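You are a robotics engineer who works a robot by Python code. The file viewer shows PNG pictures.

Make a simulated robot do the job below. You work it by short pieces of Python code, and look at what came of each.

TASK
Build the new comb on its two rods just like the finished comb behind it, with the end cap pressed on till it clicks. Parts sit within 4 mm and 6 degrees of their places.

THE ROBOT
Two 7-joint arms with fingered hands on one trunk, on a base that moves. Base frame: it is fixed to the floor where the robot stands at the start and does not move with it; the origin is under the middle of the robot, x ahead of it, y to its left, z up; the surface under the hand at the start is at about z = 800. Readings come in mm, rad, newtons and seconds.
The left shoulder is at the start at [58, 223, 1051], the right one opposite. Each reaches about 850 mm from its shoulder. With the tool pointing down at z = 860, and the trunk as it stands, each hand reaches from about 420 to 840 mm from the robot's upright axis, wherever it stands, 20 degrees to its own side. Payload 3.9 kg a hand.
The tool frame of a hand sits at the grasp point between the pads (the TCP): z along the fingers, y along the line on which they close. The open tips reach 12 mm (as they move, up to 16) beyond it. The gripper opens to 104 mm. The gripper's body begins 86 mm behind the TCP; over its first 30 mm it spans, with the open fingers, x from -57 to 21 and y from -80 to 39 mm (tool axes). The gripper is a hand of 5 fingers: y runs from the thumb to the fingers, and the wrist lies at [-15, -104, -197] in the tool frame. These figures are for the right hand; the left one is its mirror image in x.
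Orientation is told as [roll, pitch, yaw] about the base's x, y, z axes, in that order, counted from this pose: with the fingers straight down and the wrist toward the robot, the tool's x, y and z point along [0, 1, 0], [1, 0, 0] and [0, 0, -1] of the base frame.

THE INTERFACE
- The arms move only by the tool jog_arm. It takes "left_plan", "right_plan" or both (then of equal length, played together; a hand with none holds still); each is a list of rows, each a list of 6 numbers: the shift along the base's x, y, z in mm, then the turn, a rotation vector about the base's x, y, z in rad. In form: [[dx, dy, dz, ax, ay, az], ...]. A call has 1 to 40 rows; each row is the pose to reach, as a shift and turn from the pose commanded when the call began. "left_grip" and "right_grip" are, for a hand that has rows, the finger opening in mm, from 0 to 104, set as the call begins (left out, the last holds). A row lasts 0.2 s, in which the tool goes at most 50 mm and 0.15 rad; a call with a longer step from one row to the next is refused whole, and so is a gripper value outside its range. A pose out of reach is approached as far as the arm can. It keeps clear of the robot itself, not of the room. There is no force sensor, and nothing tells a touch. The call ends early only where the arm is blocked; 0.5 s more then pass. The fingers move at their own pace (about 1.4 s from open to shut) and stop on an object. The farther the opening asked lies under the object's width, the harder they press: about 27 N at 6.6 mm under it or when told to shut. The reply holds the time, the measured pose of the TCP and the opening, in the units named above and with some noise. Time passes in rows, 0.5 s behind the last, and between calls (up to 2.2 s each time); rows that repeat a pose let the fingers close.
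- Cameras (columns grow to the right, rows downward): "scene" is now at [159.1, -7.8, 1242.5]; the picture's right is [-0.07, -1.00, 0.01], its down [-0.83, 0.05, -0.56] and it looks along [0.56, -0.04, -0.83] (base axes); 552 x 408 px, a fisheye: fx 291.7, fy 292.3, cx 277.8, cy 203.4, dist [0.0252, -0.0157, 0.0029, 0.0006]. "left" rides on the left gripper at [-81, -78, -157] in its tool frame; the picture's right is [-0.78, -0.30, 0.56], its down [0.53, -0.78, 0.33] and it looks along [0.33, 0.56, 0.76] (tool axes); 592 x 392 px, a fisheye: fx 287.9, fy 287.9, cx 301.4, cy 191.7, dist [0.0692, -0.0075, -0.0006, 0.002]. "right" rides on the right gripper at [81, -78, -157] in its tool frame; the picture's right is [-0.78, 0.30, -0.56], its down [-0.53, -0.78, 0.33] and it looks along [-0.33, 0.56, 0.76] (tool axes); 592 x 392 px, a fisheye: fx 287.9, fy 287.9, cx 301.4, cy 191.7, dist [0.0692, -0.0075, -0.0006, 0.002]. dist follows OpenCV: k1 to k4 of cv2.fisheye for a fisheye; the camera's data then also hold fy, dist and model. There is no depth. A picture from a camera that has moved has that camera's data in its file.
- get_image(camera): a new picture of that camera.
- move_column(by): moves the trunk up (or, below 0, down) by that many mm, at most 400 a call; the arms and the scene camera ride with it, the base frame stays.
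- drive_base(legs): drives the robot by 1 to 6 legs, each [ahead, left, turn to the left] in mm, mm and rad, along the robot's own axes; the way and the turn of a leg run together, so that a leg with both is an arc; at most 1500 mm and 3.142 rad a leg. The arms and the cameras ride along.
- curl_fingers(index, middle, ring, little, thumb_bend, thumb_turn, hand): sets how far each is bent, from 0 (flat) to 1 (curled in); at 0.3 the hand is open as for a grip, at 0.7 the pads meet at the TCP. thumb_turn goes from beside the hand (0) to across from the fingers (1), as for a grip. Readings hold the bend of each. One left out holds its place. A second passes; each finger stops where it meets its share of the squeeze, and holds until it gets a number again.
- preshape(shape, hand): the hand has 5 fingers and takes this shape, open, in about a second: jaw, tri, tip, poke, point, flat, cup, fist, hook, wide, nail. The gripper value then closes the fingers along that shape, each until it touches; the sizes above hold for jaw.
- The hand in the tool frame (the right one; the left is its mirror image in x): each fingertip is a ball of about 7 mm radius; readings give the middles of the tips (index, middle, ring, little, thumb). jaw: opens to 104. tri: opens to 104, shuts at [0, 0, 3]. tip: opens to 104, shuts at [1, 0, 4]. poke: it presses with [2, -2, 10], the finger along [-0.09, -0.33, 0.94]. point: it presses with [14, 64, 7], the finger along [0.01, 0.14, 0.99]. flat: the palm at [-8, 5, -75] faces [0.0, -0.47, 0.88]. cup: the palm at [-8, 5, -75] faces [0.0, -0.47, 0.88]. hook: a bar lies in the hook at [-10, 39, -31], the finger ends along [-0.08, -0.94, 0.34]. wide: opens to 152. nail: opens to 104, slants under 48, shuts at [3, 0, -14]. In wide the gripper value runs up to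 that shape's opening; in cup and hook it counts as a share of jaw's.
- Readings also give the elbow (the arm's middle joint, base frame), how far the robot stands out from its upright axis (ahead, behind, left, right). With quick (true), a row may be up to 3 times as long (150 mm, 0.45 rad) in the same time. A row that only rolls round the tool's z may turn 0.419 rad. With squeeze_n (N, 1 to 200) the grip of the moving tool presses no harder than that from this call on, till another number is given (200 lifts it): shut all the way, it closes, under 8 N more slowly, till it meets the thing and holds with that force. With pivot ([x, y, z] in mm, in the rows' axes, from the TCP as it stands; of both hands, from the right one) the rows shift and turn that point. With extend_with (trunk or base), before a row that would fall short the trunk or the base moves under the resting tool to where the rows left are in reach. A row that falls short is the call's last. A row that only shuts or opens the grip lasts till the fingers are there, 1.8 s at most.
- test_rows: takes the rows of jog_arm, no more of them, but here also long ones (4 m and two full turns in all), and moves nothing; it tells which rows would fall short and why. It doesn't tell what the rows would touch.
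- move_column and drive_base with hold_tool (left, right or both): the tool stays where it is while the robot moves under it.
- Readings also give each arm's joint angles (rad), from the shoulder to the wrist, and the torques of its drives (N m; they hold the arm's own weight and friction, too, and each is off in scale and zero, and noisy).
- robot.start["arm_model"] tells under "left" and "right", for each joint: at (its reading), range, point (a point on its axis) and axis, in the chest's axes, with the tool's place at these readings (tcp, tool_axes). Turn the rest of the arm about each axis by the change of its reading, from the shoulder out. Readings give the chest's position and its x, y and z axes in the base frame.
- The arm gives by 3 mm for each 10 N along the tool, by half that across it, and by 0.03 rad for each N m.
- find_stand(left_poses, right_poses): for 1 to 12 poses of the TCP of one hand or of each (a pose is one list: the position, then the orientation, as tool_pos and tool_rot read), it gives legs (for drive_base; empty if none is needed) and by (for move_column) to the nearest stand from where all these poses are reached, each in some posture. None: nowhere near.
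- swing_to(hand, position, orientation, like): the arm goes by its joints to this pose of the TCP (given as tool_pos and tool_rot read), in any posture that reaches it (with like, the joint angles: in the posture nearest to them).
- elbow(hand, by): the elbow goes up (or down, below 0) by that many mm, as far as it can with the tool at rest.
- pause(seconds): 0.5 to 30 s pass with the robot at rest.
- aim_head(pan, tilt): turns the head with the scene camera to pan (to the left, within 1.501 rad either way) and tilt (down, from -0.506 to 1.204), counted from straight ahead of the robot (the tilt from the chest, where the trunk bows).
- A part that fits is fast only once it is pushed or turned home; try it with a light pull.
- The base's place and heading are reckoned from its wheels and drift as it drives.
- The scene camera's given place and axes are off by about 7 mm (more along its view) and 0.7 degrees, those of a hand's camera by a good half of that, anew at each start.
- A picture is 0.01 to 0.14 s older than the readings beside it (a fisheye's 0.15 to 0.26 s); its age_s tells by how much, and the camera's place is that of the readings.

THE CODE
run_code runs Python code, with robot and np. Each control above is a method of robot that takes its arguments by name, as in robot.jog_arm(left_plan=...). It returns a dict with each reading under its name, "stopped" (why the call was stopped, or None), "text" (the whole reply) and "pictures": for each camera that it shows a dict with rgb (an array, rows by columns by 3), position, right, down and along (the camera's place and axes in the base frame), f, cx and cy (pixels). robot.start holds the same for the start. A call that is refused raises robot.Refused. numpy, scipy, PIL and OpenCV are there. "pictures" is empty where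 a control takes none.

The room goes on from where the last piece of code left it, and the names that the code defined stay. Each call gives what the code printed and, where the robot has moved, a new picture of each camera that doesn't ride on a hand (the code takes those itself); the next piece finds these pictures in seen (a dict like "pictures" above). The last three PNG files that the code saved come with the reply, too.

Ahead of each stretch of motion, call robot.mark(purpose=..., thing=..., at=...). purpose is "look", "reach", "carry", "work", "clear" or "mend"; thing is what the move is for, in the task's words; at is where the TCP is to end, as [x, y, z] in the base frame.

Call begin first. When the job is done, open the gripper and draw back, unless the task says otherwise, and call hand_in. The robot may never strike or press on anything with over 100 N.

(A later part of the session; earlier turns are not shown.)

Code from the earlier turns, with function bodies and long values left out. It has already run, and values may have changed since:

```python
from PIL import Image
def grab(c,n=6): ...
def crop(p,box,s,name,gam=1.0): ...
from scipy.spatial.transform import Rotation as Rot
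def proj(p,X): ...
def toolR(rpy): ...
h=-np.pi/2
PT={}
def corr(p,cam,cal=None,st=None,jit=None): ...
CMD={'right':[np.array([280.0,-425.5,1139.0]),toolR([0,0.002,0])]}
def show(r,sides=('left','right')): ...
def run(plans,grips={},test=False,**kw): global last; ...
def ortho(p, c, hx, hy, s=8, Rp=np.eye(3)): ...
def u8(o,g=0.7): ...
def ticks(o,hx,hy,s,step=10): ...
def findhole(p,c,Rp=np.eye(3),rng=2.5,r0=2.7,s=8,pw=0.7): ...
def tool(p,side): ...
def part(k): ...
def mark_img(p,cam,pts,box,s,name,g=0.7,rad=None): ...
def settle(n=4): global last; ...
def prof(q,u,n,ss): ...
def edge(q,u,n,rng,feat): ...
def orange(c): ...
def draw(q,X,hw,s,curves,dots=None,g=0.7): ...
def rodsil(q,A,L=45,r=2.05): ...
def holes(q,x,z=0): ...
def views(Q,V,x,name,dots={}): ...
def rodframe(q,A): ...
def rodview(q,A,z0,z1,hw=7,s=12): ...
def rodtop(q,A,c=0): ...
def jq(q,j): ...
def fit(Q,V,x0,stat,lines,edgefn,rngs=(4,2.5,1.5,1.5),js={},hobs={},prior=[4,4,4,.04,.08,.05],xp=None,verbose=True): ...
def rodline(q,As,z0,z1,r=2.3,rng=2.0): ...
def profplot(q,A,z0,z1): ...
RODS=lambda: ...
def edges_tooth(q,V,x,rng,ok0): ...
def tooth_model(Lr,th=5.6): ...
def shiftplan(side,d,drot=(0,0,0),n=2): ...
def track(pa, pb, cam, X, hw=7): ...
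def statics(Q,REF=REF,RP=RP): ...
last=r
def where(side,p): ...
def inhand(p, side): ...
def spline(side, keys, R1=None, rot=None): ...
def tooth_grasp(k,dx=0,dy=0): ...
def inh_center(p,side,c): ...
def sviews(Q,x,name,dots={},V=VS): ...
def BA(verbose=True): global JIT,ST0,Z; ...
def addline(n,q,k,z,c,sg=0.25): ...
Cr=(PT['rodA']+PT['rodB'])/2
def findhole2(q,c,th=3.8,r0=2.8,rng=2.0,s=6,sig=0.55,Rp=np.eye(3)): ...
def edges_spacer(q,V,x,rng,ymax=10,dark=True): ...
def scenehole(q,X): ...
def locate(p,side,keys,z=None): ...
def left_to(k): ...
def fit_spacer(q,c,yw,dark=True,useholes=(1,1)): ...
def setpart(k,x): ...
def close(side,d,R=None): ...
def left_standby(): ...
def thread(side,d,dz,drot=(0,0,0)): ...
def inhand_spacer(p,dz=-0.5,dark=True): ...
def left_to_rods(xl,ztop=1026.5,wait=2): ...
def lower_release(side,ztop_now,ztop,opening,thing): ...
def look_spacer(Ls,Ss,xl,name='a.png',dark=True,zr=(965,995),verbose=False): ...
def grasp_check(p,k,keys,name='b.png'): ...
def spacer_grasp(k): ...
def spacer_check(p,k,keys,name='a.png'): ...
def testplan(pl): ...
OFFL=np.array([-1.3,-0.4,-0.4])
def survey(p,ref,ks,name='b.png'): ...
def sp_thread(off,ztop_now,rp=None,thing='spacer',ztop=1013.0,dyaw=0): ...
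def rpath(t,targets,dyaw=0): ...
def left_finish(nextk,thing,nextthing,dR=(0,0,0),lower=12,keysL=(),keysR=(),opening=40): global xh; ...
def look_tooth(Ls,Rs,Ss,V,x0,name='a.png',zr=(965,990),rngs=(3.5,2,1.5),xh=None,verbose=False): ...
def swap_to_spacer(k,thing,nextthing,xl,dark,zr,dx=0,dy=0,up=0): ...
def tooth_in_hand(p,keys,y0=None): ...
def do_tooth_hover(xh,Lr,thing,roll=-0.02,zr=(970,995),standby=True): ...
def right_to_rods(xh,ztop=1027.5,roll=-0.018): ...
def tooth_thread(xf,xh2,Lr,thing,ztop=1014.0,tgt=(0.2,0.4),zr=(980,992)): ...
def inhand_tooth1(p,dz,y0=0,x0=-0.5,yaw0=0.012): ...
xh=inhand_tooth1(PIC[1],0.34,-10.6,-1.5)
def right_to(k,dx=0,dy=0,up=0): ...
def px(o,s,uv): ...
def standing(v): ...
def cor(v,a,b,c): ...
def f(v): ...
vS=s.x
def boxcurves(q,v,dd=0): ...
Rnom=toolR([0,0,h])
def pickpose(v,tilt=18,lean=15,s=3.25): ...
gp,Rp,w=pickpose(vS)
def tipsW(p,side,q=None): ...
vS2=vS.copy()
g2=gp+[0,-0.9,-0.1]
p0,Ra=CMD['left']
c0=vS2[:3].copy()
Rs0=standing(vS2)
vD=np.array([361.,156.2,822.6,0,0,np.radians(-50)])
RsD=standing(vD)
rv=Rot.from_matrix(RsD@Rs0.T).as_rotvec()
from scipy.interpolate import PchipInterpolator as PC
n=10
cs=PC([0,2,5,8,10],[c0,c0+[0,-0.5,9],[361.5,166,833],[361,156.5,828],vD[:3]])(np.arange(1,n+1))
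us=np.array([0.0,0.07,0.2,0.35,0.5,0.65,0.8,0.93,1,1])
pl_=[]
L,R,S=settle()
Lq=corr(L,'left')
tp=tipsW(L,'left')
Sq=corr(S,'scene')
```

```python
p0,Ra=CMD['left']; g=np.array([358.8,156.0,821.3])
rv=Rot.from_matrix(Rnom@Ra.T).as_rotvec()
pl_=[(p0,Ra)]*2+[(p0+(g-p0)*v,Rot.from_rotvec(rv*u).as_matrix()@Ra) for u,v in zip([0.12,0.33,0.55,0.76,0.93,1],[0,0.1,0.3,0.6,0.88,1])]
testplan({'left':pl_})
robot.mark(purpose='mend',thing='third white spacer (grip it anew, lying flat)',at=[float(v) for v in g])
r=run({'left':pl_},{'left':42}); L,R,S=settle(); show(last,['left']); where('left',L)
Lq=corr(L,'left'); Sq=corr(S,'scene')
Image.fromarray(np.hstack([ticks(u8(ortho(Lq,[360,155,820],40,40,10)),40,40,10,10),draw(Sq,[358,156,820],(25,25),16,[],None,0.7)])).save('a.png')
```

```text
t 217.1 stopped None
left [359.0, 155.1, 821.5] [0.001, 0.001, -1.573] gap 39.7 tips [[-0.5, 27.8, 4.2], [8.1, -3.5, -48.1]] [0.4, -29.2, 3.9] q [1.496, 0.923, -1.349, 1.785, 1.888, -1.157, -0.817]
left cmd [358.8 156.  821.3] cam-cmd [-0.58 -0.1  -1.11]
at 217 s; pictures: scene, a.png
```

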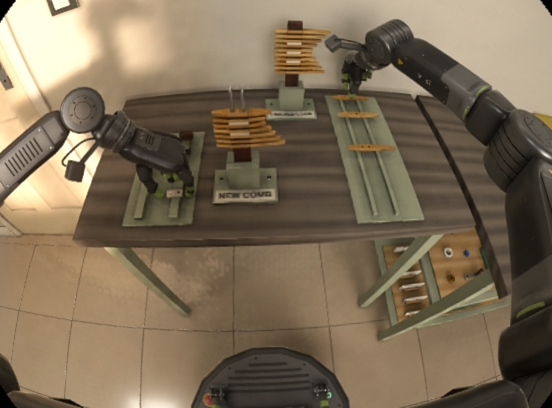

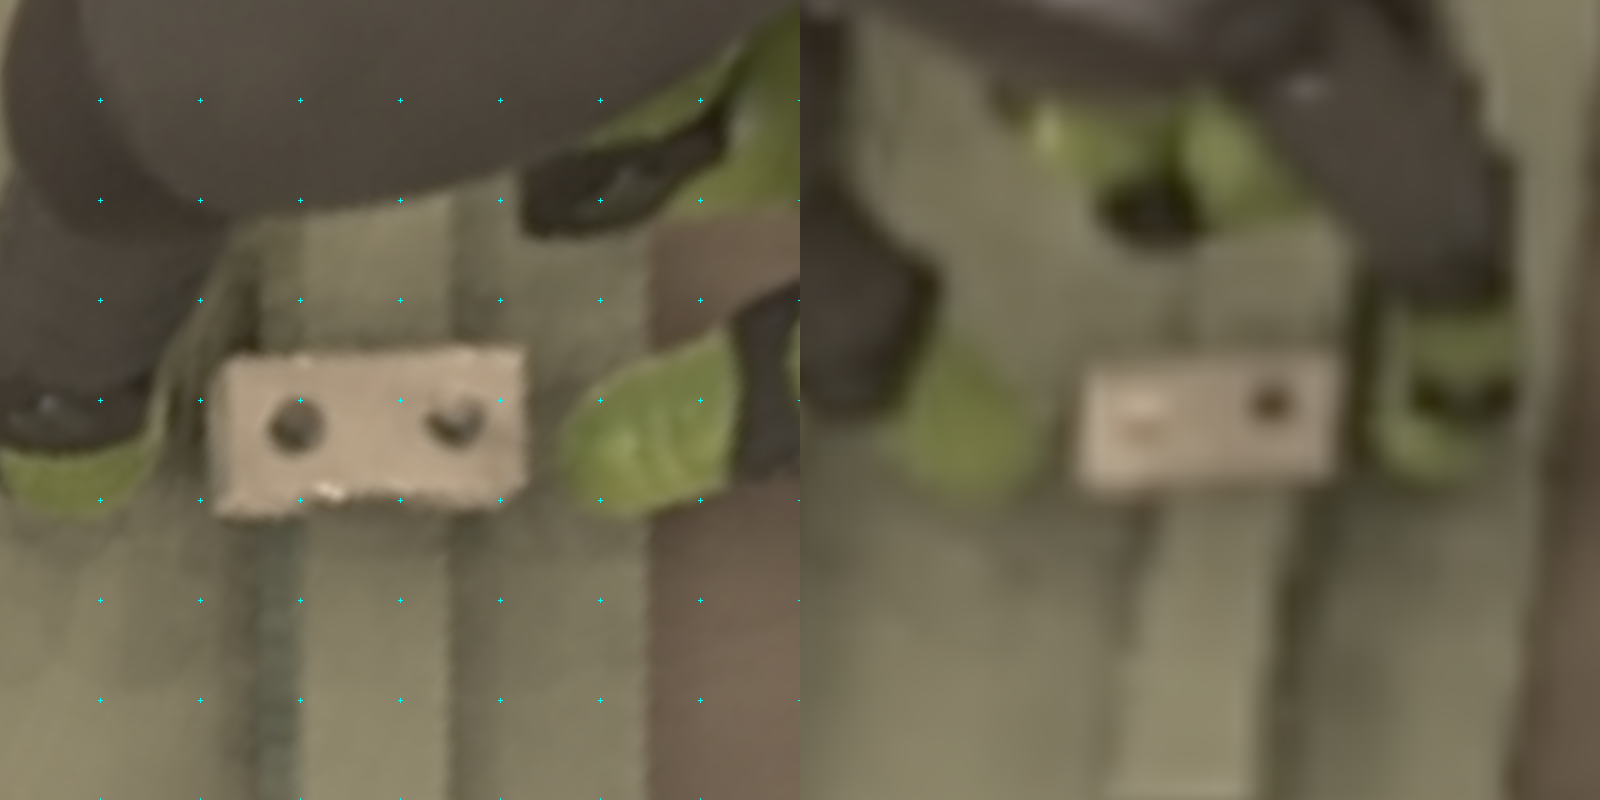

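```python
x,Vv=fit_spacer(Lq,np.array([357.7,157.3,820]),0.03,False); t,_=tool(L,'left'); print(x,t)
dL=np.array([x[0]+0.1-t[0],x[1]-t[1]-0.4,0.7]); Rg=toolR([0,0,h+x[5]]); print(dL)
robot.mark(purpose='reach',thing='third white spacer',at=[float(v) for v in CMD['left'][0]+dL])
r=run({'left':[(CMD['left'][0]+dL,Rg)]*2},{'left':0},squeeze_n=12); show(r,['left'])
L=grab('left',6); xl,o=inhand_spacer(L,dz=-1.0,dark=False); Image.fromarray(o).save('b.png')
```

```text
[357.56 157.4  820.     0.     0.     0.04] [358.22 155.9  820.19]
[-0.56  1.1   0.7 ]
t 217.9 stopped None
left [359.1, 157.6, 823.2] [0.0, 0.001, -1.53] gap 25.1 tips [[0.4, 19.9, 4.3], [8.1, -3.5, -48.1]] [0.5, -22.5, 3.4] q [1.496, 0.935, -1.349, 1.805, 1.869, -1.136, -0.766]
spacer in hand [-0.47  2.61 -1.  ] -0.29 guess y 1.9
at 218 s; pictures: scene, b.png
```

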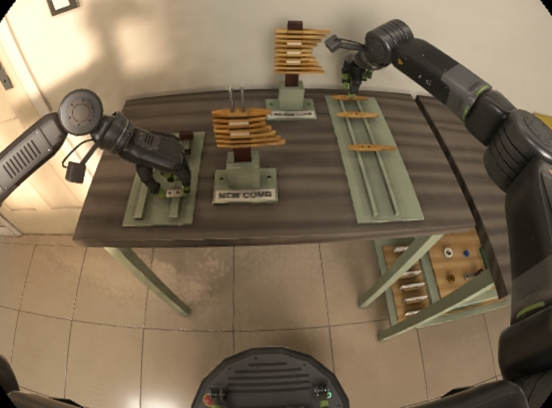

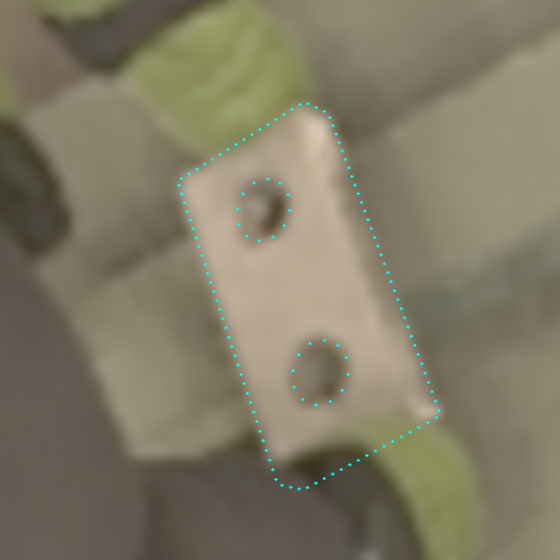

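```python
p=CMD['left'][0]; gl=np.array([Cr[0],Cr[1],1026.8])-OFFL-xl[:3]
pl_=spline('left',[(1,p+[0,0,5]),(2,p+[0,0,22]),(5,[366,152,930]),(8,[378,136,1020]),(10,[386,92,1048]),(14,gl+[0,0,17]),(17,gl)],toolR([0,0,h-xl[5]]))
testplan({'left':pl_}); robot.mark(purpose='carry',thing='third white spacer',at=[float(v) for v in gl])
r=run({'left':pl_}); L,R,S=settle(); show(last); where('left',L); where('right',R)
x2,o=inhand_spacer(L,dz=-1.0,dark=False); xs,Qs=look_spacer(L,S,x2,dark=False,zr=(988,1002)); PIC=(L,R,S)
```

```text
t 223.1 stopped None
left [391.6, 23.6, 1026.6] [0.004, 0.0, -1.566] gap 24.7 tips [[-0.6, 18.8, 3.7], [8.8, -2.5, -58.3]] [0.2, -21.4, 3.0] q [1.901, 0.48, -1.267, 1.466, 2.0, -1.393, -0.501]
right [641.8, -231.1, 843.4] [0.0, -0.047, -0.005] gap 19.1 tips [[8.3, 15.2, 3.5], [-9.6, 16.0, 3.9]] [0.3, -17.6, 2.3] q [1.686, 0.492, -1.52, 0.948, -1.977, 0.956, -2.567]
left cmd [ 390.58   22.71 1028.2 ] cam-cmd [-0.77 -0.5  -1.65]
right cmd [ 643.06 -233.2   842.3 ] cam-cmd [-2.34  0.91  1.6 ]
spacer in hand [ 0.13  2.27 -1.  ] -1.19 guess y 1.9
rod line -0.17 statics {'left': 9, 'scene': 6}
part [ 390.05   24.64 1025.08] off [ 1.24 -0.28] deg [-0.1   2.54 -1.1 ] sd [0.57 0.58 1.05] [1.35 2.38 0.92]
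J [-0.34  0.11  0.22  1.78 -0.24  0.72]
at 223 s; pictures: scene, a.png
```

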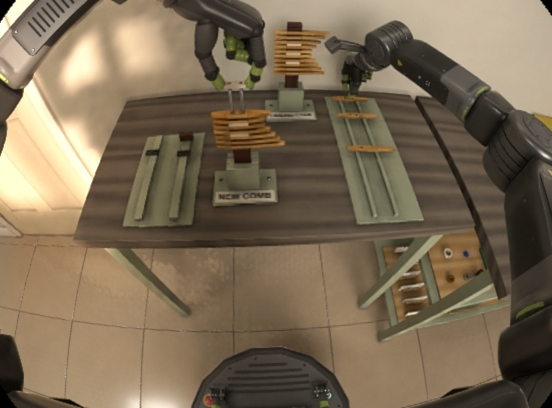

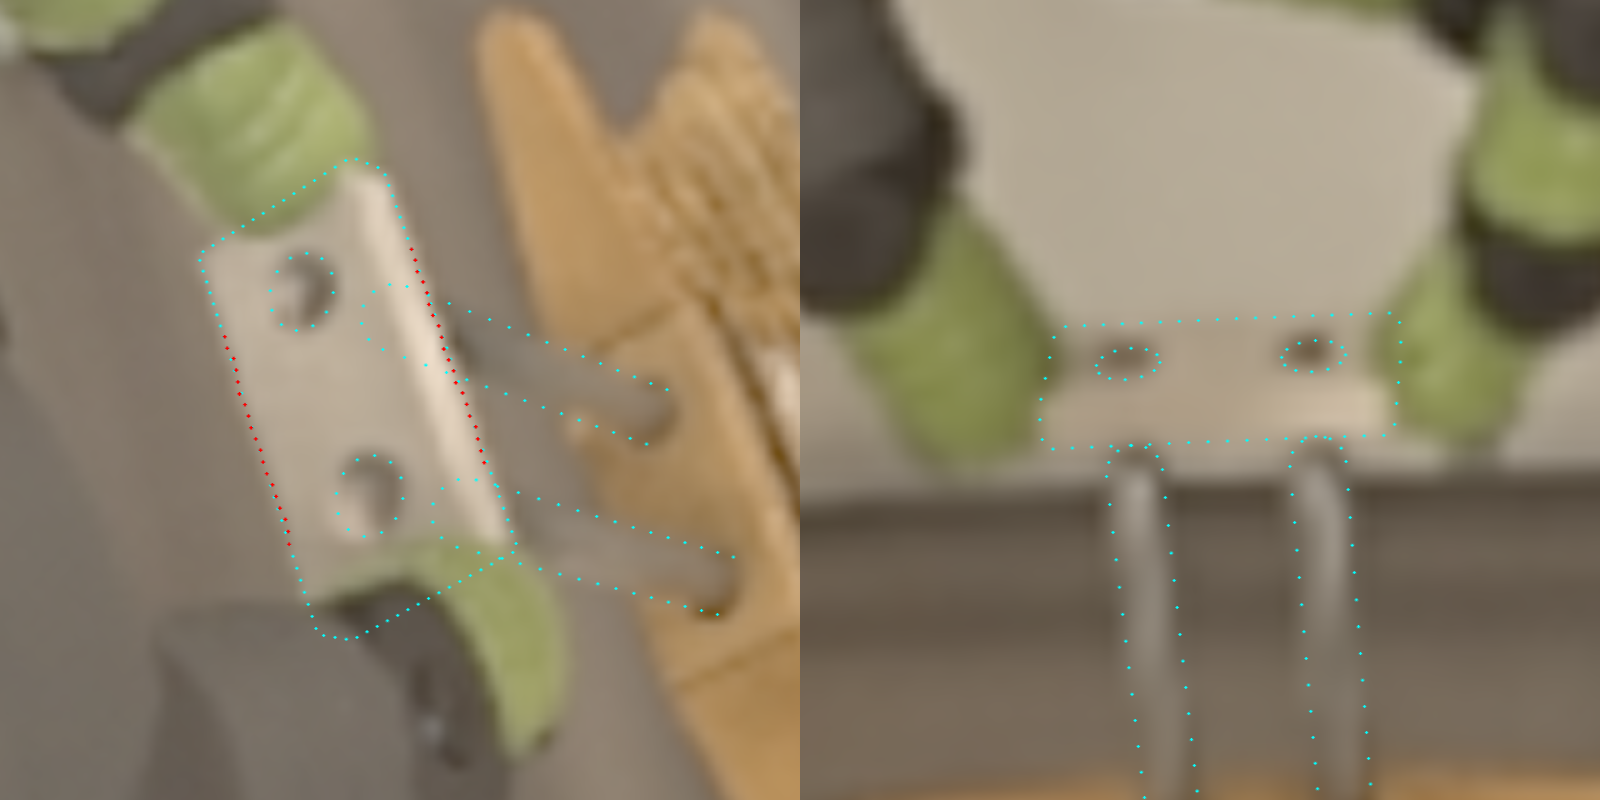

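```python
Rq=corr(PIC[1],'right'); t,_=tool(PIC[1],'right')
hh={k:findhole(Rq,PT[k],rng=4.5)[0] for k in['t9a','t9b','t7a','t7b']}; print(hh,t)
c9=(hh['t9a']+hh['t9b'])/2
rp=rpath(t,[[c9[0]+0.1,c9[1]-3.8,z] for z in(838,831,825.5,822.3,821.4)])
print(rp[-1][0])
PIC=sp_thread([1.05,0.1],1025.6,rp,'third white spacer')
Rq=corr(PIC[1],'right'); t,_=tool(PIC[1],'right')
hh={k:findhole(Rq,PT[k],rng=4.5)[0] for k in['t9a','t9b','t7a','t7b']}; print(hh,t)
mark_img(Rq,'right',list(PT.values()),(150,120,400,392),4,'b.png')
```

```text
{'t9a': array([ 641.9 , -220.35,  821.06]), 't9b': array([ 642.12, -236.27,  821.06]), 't7a': array([ 572.56, -220.39,  821.06]), 't7b': array([ 572.84, -236.33,  821.06])} [ 640.72 -232.29  843.9 ]
[ 644.45 -233.02  819.8 ]
t 225.0 stopped None
left [390.1, 23.7, 1014.3] [0.004, 0.0, -1.566] gap 24.8 tips [[-0.6, 18.8, 3.7], [8.7, -2.2, -58.5]] [-1.6, -20.5, 2.5] q [1.878, 0.49, -1.272, 1.492, 1.984, -1.374, -0.497]
right [643.0, -230.9, 821.4] [0.0, -0.047, -0.005] gap 19.1 tips [[8.3, 15.2, 3.5], [-9.6, 16.0, 3.9]] [0.3, -17.6, 2.3] q [1.651, 0.48, -1.529, 0.925, -1.991, 0.916, -2.562]
{'t9a': array([ 642.01, -218.69,  821.06]), 't9b': array([ 641.98, -234.63,  821.06]), 't7a': array([ 572.97, -218.81,  821.06]), 't7b': array([ 573.31, -234.7 ,  821.06])} [ 642.84 -230.31  819.93]
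at 225 s; pictures: scene, a.png, b.png
```

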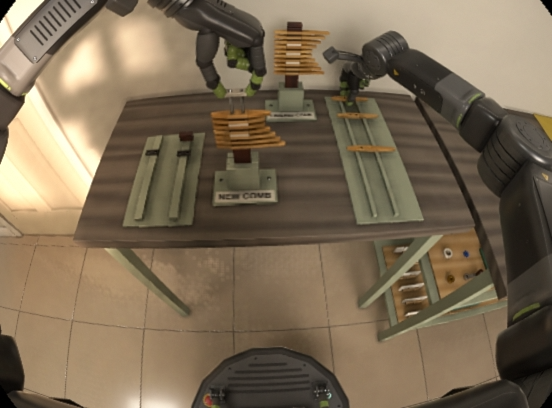

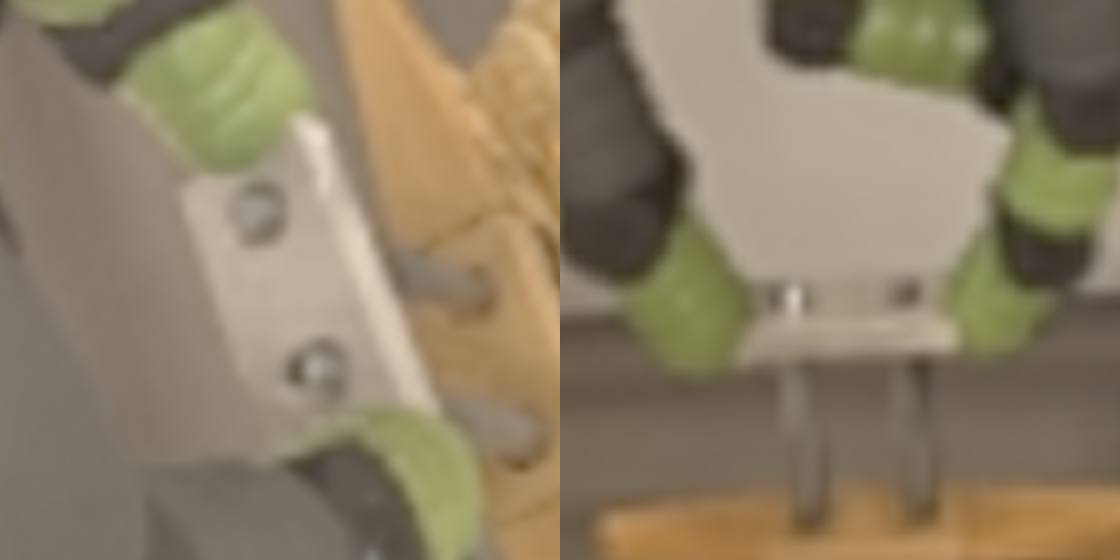

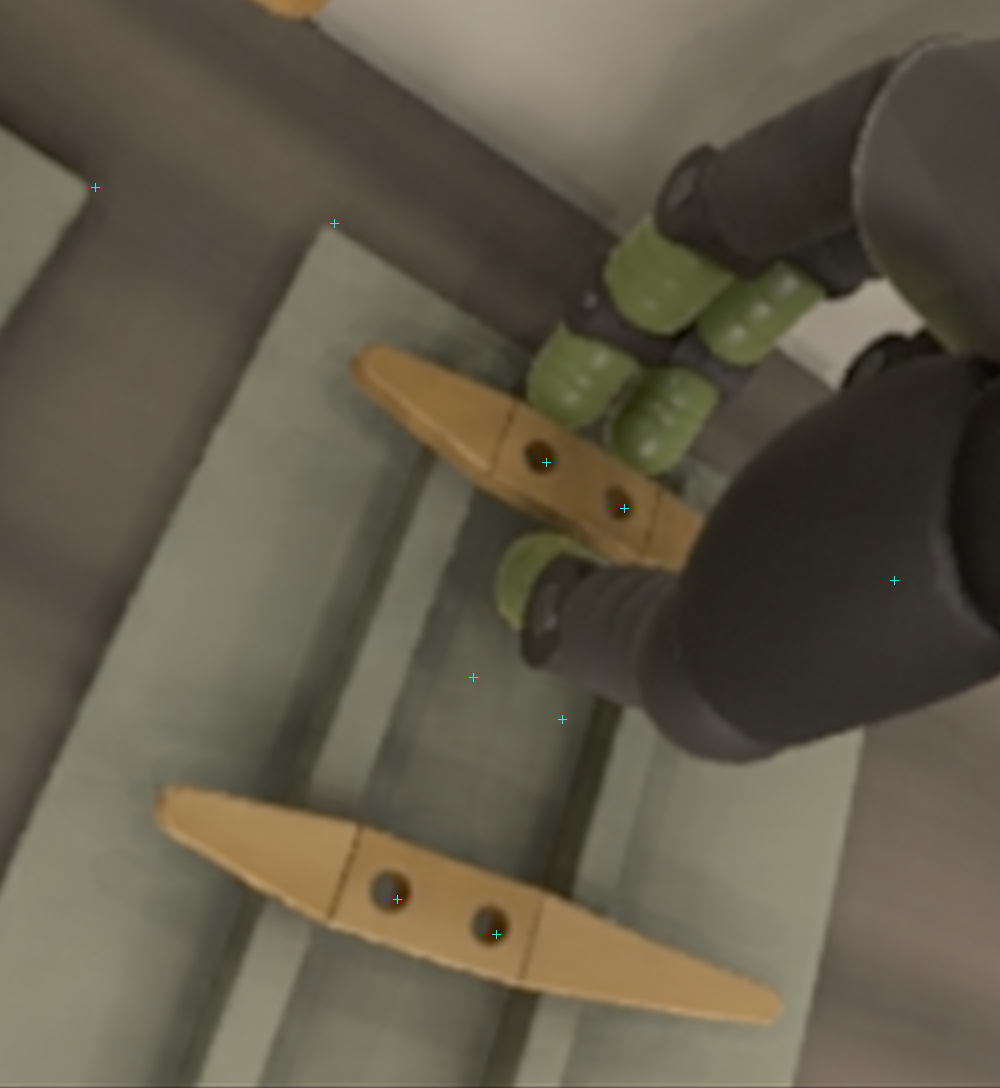

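```python
Y0=3.7
PT['t9a']=np.array([641.9,-220.2,Z['tooth']]); PT['t9b']=np.array([641.95,-236.2,Z['tooth']]); PT['t7a']=np.array([572.6,-220.3,Z['tooth']]); PT['t7b']=np.array([572.9,-236.25,Z['tooth']])
def spacer_grasp(k):
    c,yw=part(k); return np.array([c[0]+0.6,c[1]+0.3,821.7]),toolR([0,0,h+yw])
dL,yw,PIC=left_finish('A3','third white spacer','fifth dark spacer',np.array([-0.4,0,0]),lower=14,keysL=['A3a','A3b','B3a','B3b'],keysR=['t7a','t7b'])
```

```text
t 227.4 stopped None
left [389.1, 22.5, 1001.3] [0.004, 0.0, -1.566] gap 38.4 tips [[1.0, 26.5, 3.3], [8.4, -3.1, -48.3]] [0.1, -28.6, 2.4] q [1.852, 0.499, -1.278, 1.517, 1.967, -1.353, -0.499]
right [642.9, -231.3, 821.4] [0.0, -0.047, -0.005] gap 10.1 tips [[8.7, 12.0, 2.7], [-9.3, 10.9, 4.5]] [1.1, -13.1, 3.2] q [1.651, 0.483, -1.529, 0.93, -1.993, 0.916, -2.56]
t 232.5 stopped None
left [473.4, 226.9, 822.0] [0.001, 0.0, -1.6] gap 38.4 tips [[1.0, 26.5, 3.3], [9.2, -3.2, -46.7]] [0.1, -28.6, 2.4] q [1.545, 0.731, -1.299, 1.143, 1.986, -1.412, -1.244]
right [642.3, -230.6, 820.3] [-0.002, -0.047, -0.005] gap 9.6 tips [[8.1, 11.8, 4.3], [-9.3, 10.9, 4.5]] [-0.2, -12.1, 2.8] q [1.66, 0.49, -1.529, 0.944, -1.993, 0.925, -2.555]
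left cmd [473.6  228.13 821.7 ] cam-cmd [-1.46 -0.62  1.5 ]
locate ['A3a', 'A3b', 'B3a', 'B3b'] j [ 0.41 -0.55 -0.98 -0.36  0.01  3.13] res [0.24 0.23 0.34 0.29]
TCP [472.81 227.15 822.24] spacer [472.94 227.92 819.97] was [473.   227.83 819.97] yaw [-1.97 -1.64]
dL [ 0.33  0.77 -1.87]
locate ['t7a', 't7b'] j [-0.83 -0.8   0.41 -0.54  0.36 -0.25] res [0.04 0.08]
in hand [-1.5   3.26  1.17] -3.43 holes [array([-1.  , 11.21,  1.17]), array([-2.07, -4.51,  1.17])] 68
at 233 s; pictures: scene, a.png, c.png
```

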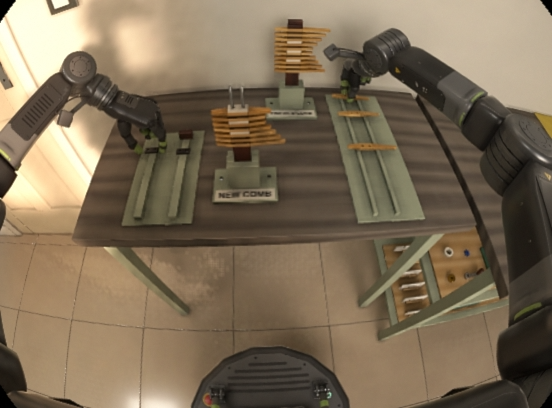

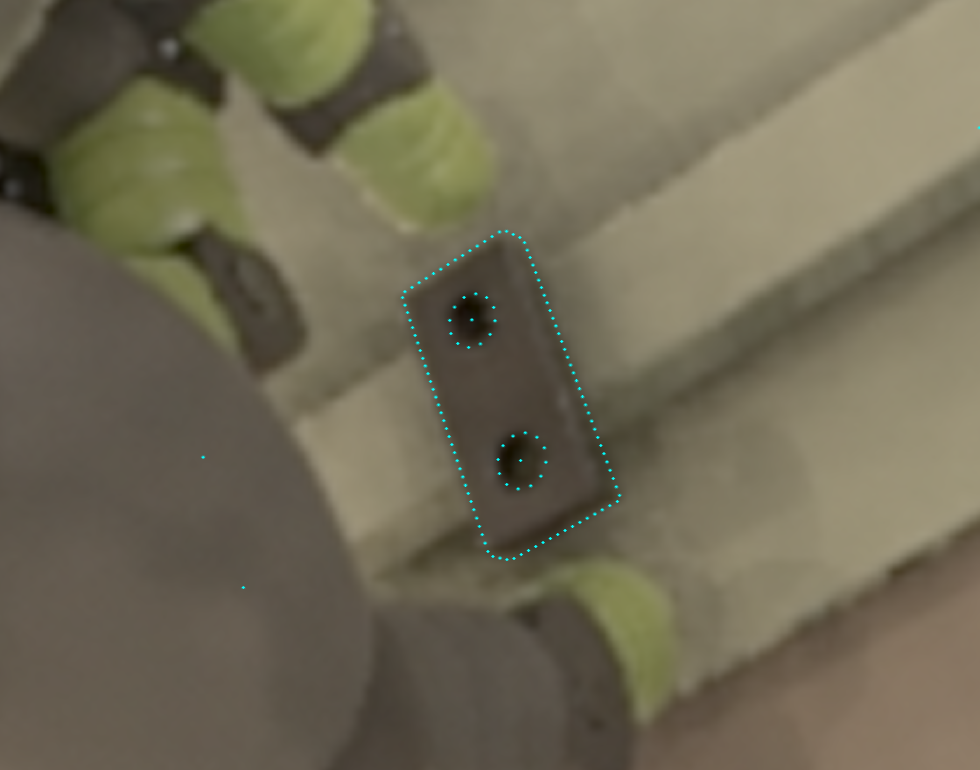

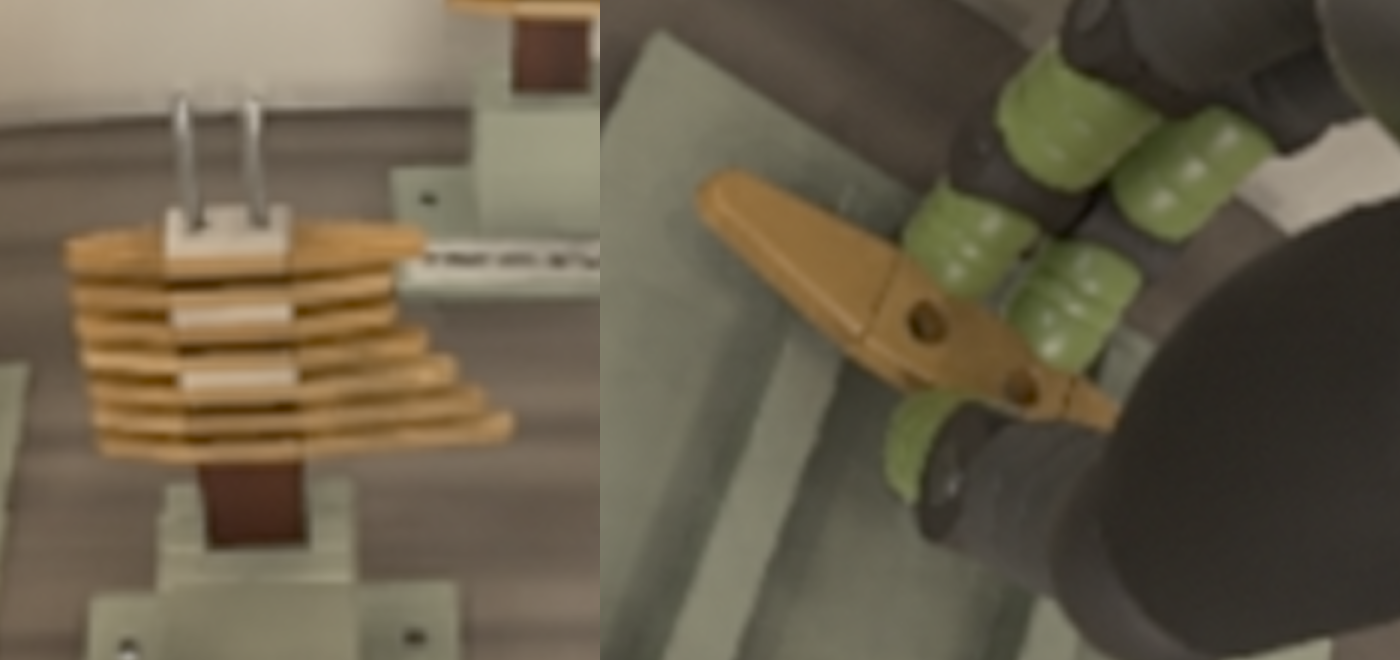

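```python
dL=np.array([0.2,0.5,-1.0]); xh[2]=0.6
robot.mark(purpose='reach',thing='fifth dark spacer',at=[float(v) for v in CMD['left'][0]+dL])
r=close('left',dL); show(r,['left'])
xf,xh2,PIC=do_tooth_hover(xh,58,'eighth tooth (58 mm)',roll=-0.008,zr=(985,997))
```

```text
t 233.4 stopped None
left [473.3, 229.0, 821.0] [0.001, 0.0, -1.6] gap 26.2 tips [[-0.4, 17.9, 3.2], [7.0, -2.7, -48.1]] [0.7, -22.8, 3.5] q [1.541, 0.731, -1.299, 1.14, 1.986, -1.412, -1.248]
t 239.2 stopped None
left [360.9, 156.9, 894.3] [-0.003, -0.002, -1.568] gap 25.5 tips [[-0.9, 17.6, 4.3], [8.4, -2.4, -58.2]] [-0.1, -22.1, 2.1] q [1.611, 0.908, -1.278, 1.766, 1.963, -1.29, -0.742]
right [388.9, 22.6, 1027.7] [-0.006, -0.049, 0.057] gap 9.4 tips [[8.1, 11.0, 2.8], [-8.1, 9.5, 3.9]] [0.9, -13.7, 3.2] q [2.082, 0.284, -1.431, 1.77, -1.888, 1.637, -1.745]
right cmd [ 391.5    20.65 1025.9 ] cam-cmd [-2.55  1.34  1.04]
in hand [-1.2   3.72  0.6 ] -3.78 holes [array([-0.61, 11.52,  0.6 ]), array([-1.86, -4.18,  0.6 ])] 68
rod lines 0.23 -0.83 statics {'right': 6, 'left': 6, 'scene': 5}
part [ 388.68   25.93 1026.99] off [-0.13  1.02] deg [ 0.93  1.21 -0.34] sd [0.36 0.32 0.29] [0.28 1.05 0.39]
at 239 s; pictures: scene, a.png
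```

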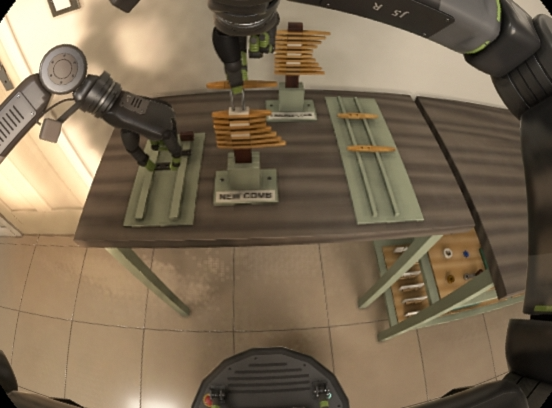

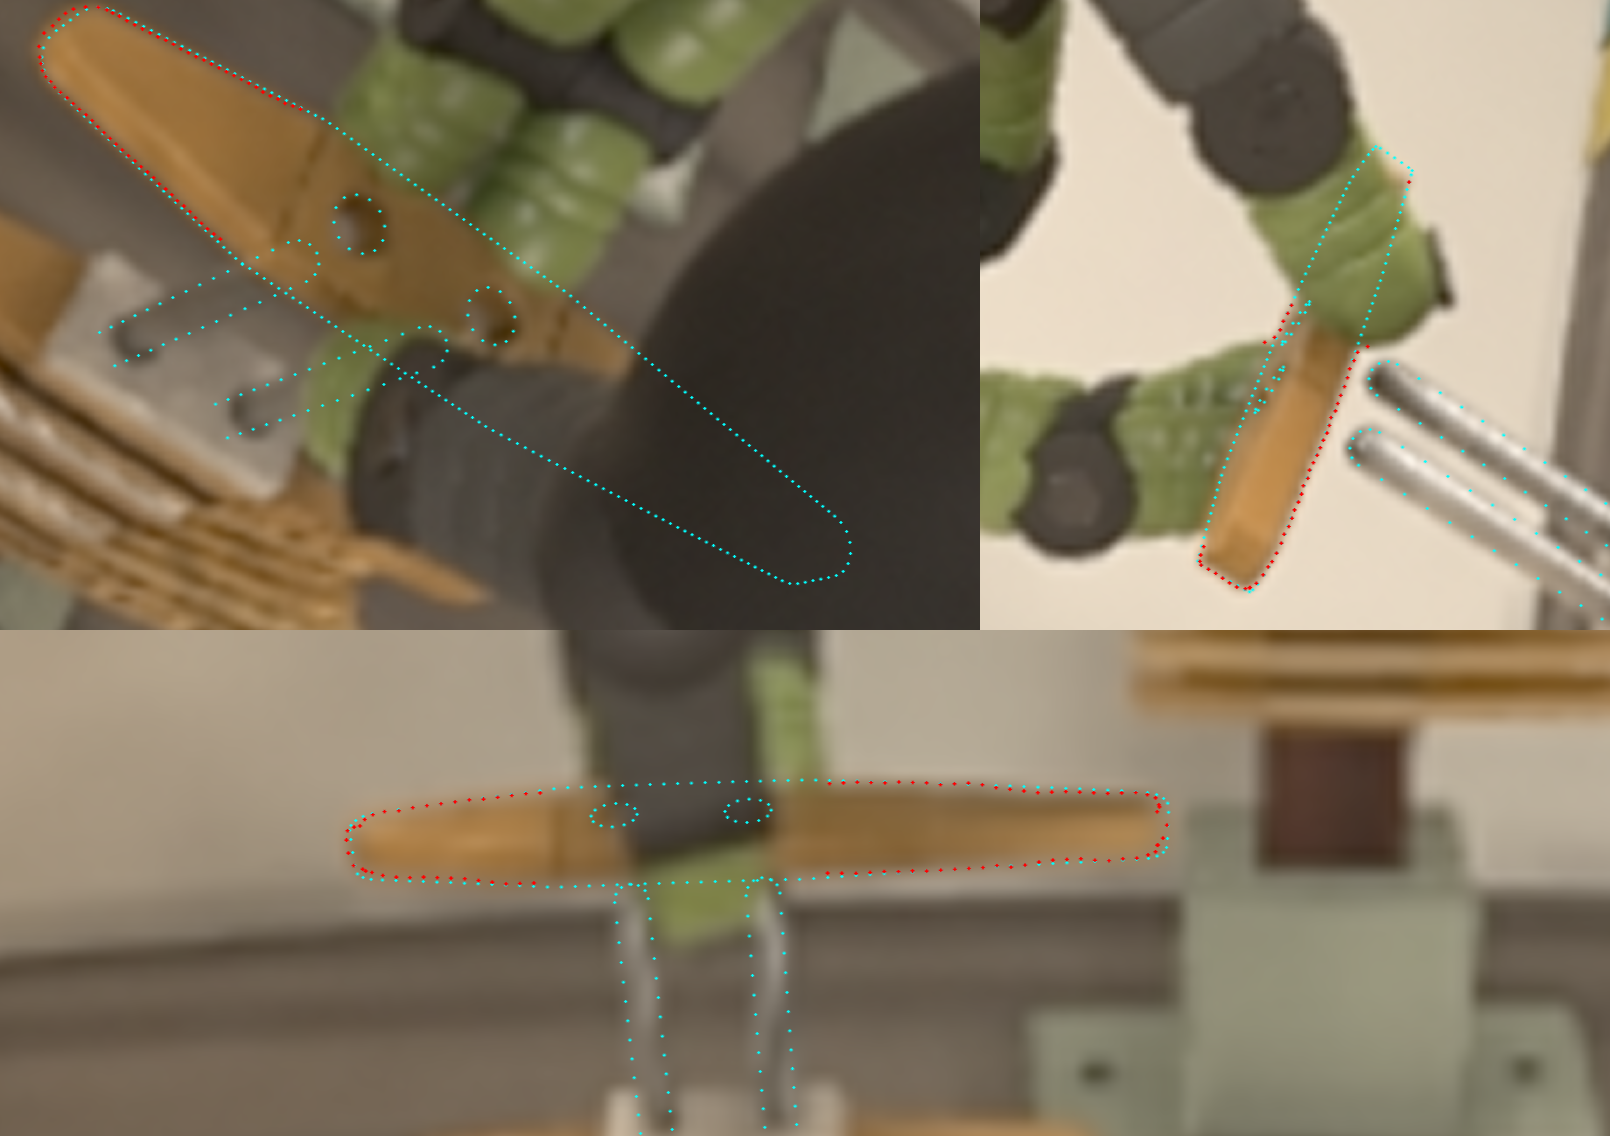

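```python
xf2,PIC=tooth_thread(xf,xh2,58,'eighth tooth (58 mm)',zr=(985,995))
xl,o=inhand_spacer(PIC[0],dz=-1.0,dark=True); Image.fromarray(o).save('b.png'); show(last,['left'])
```

```text
t 240.9 stopped None
right [390.0, 21.6, 1014.4] [-0.018, -0.046, 0.049] gap 9.0 tips [[8.8, 10.2, 3.3], [-7.9, 8.9, 2.7]] [1.2, -11.4, 2.0] q [2.068, 0.281, -1.45, 1.78, -1.904, 1.639, -1.726]
rod lines -0.51 -0.58 statics {'right': 6, 'left': 6, 'scene': 5}
part [ 388.7    24.88 1014.29] off [-0.11 -0.03] deg [ 0.19  2.38 -1.01] sd [0.37 0.3  0.32] [0.38 1.26 0.46]
spacer in hand [-0.12  2.11 -1.  ] 0.6 guess y 2.5
t 240.9 stopped None
left [360.9, 156.9, 894.3] [-0.003, -0.002, -1.568] gap 25.3 tips [[-1.7, 16.3, 3.1], [8.4, -2.4, -58.2]] [-2.1, -20.1, 1.7] q [1.611, 0.908, -1.278, 1.766, 1.963, -1.29, -0.742]
at 241 s; pictures: scene, a.png, b.png
```

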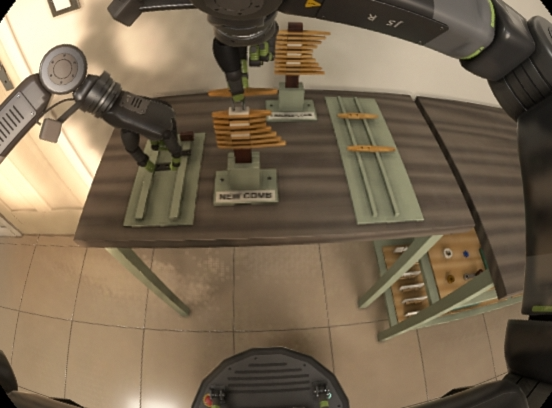

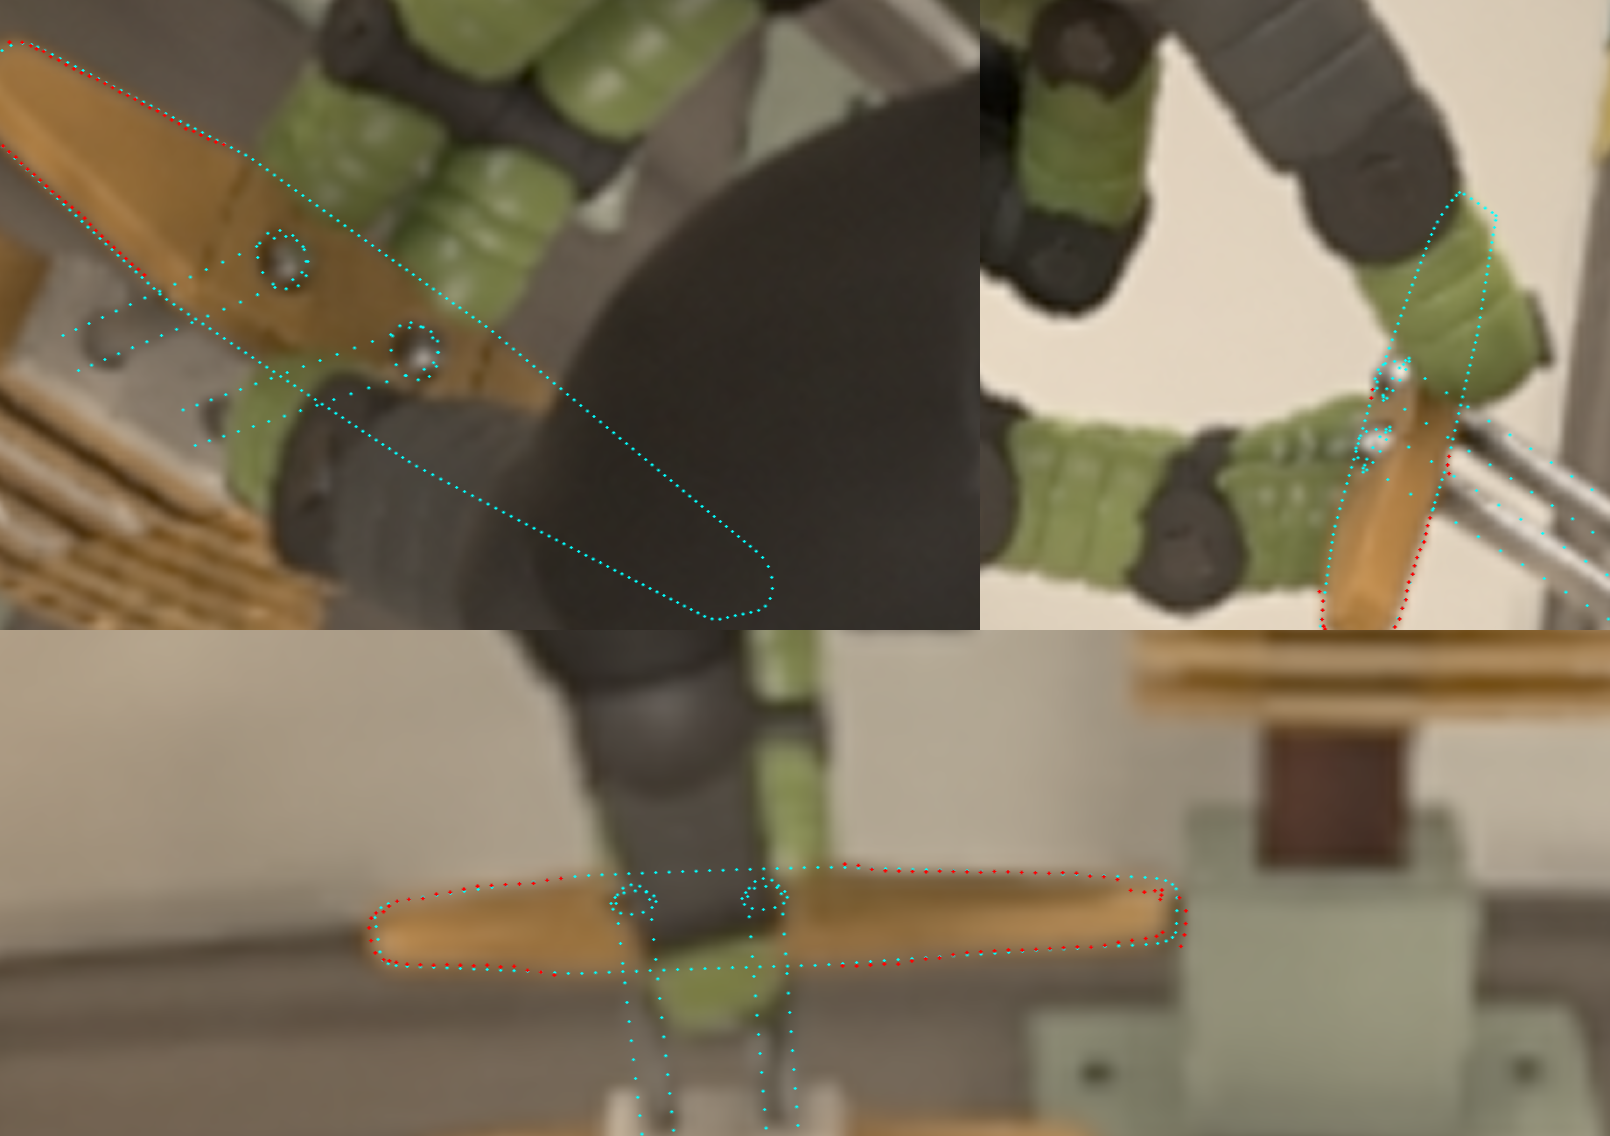

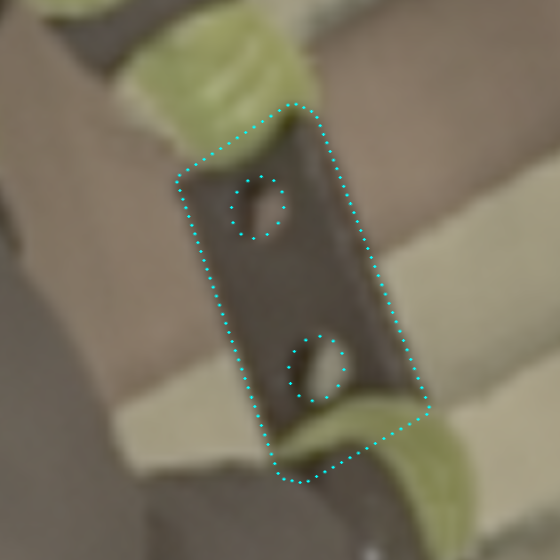

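```python
def swap_to_spacer(k,thing,nextthing,xl,dark,zr,dx=0,dy=0,up=0):
    pr,g=right_to(k,dx=dx,dy=dy,up=up); pl_,gl=left_to_rods(xl,ztop=1026.8,wait=2); pl={'right':pr,'left':pl_}; testplan(pl)
    robot.mark(purpose='carry',thing=thing+' (right hand reaches for the '+nextthing+')',at=[float(v) for v in gl])
    r=run(pl)
    L,R,S=settle(); show(last); where('left',L); where('right',R)
    x2,o=inhand_spacer(L,dz=-1.0,dark=dark); xs,Qs=look_spacer(L,S,x2,dark=dark,zr=zr)
    crop(S,(200,70,300,180),6,'c.png',0.7)
    return xs,(L,R,S)
r=lower_release('right',xf2[2],995,18,'eighth tooth (58 mm)'); show(r,['right'])
xs,PIC=swap_to_spacer('t7','fifth dark spacer','ninth tooth',xl,True,(992,1003),0.5,-4.8,22)
t,qq=survey(PIC[1],['t4a','t4b','t7a'],['t7','t4'])
```

```text
t 243.2 stopped None
right [390.3, 21.3, 995.2] [-0.019, -0.045, 0.051] gap 18.4 tips [[9.4, 14.6, 3.7], [-9.2, 14.5, 2.6]] [0.5, -17.2, 2.6] q [2.04, 0.288, -1.475, 1.81, -1.936, 1.621, -1.7]
t 248.7 stopped None
left [390.5, 22.7, 1027.7] [0.0, 0.0, -1.577] gap 23.6 tips [[-0.4, 17.3, 3.6], [8.4, -2.4, -58.2]] [-0.5, -18.3, 2.4] q [1.894, 0.473, -1.253, 1.457, 1.998, -1.408, -0.51]
right [573.3, -233.2, 844.9] [0.004, -0.049, 0.014] gap 17.9 tips [[9.0, 16.1, 4.5], [-9.3, 16.0, 4.2]] [0.5, -17.2, 2.6] q [1.672, 0.712, -1.52, 1.386, -2.087, 1.038, -2.353]
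left cmd [ 390.22   23.21 1028.2 ] cam-cmd [ 1.07 -1.03  0.25]
right cmd [ 574.25 -233.38  842.3 ] cam-cmd [-2.05  1.08  1.63]
spacer in hand [ 0.48  0.75 -1.  ] 0.63 guess y 1.1
rod line 0.7 statics {'left': 9, 'scene': 6}
part [ 389.79   23.87 1027.38] off [ 0.98 -1.05] deg [ 0.54 -0.58  0.52] sd [0.58 0.56 0.54] [1.33 1.75 0.88]
J [-1.09  0.01 -0.94  2.5   1.46 -0.6 ]
locate ['t7a'] j [-0.12 -0.35  0.06 -0.25  0.06 -0.14] res [0.02]
t7 was [ 572.75 -228.28  821.06] holes [(array([ 572.61, -220.29]), np.float64(0.53)), (array([ 573.21, -236.05]), np.float64(0.38))]
t4 was [ 462.5  -227.87  821.06] holes [(array([ 464.75, -218.28]), np.float64(0.41)), (array([nan, nan]), np.float64(0.0))]
TCP [ 572.06 -232.7   844.01]
at 249 s; pictures: scene, a.png, c.png, b.png
```

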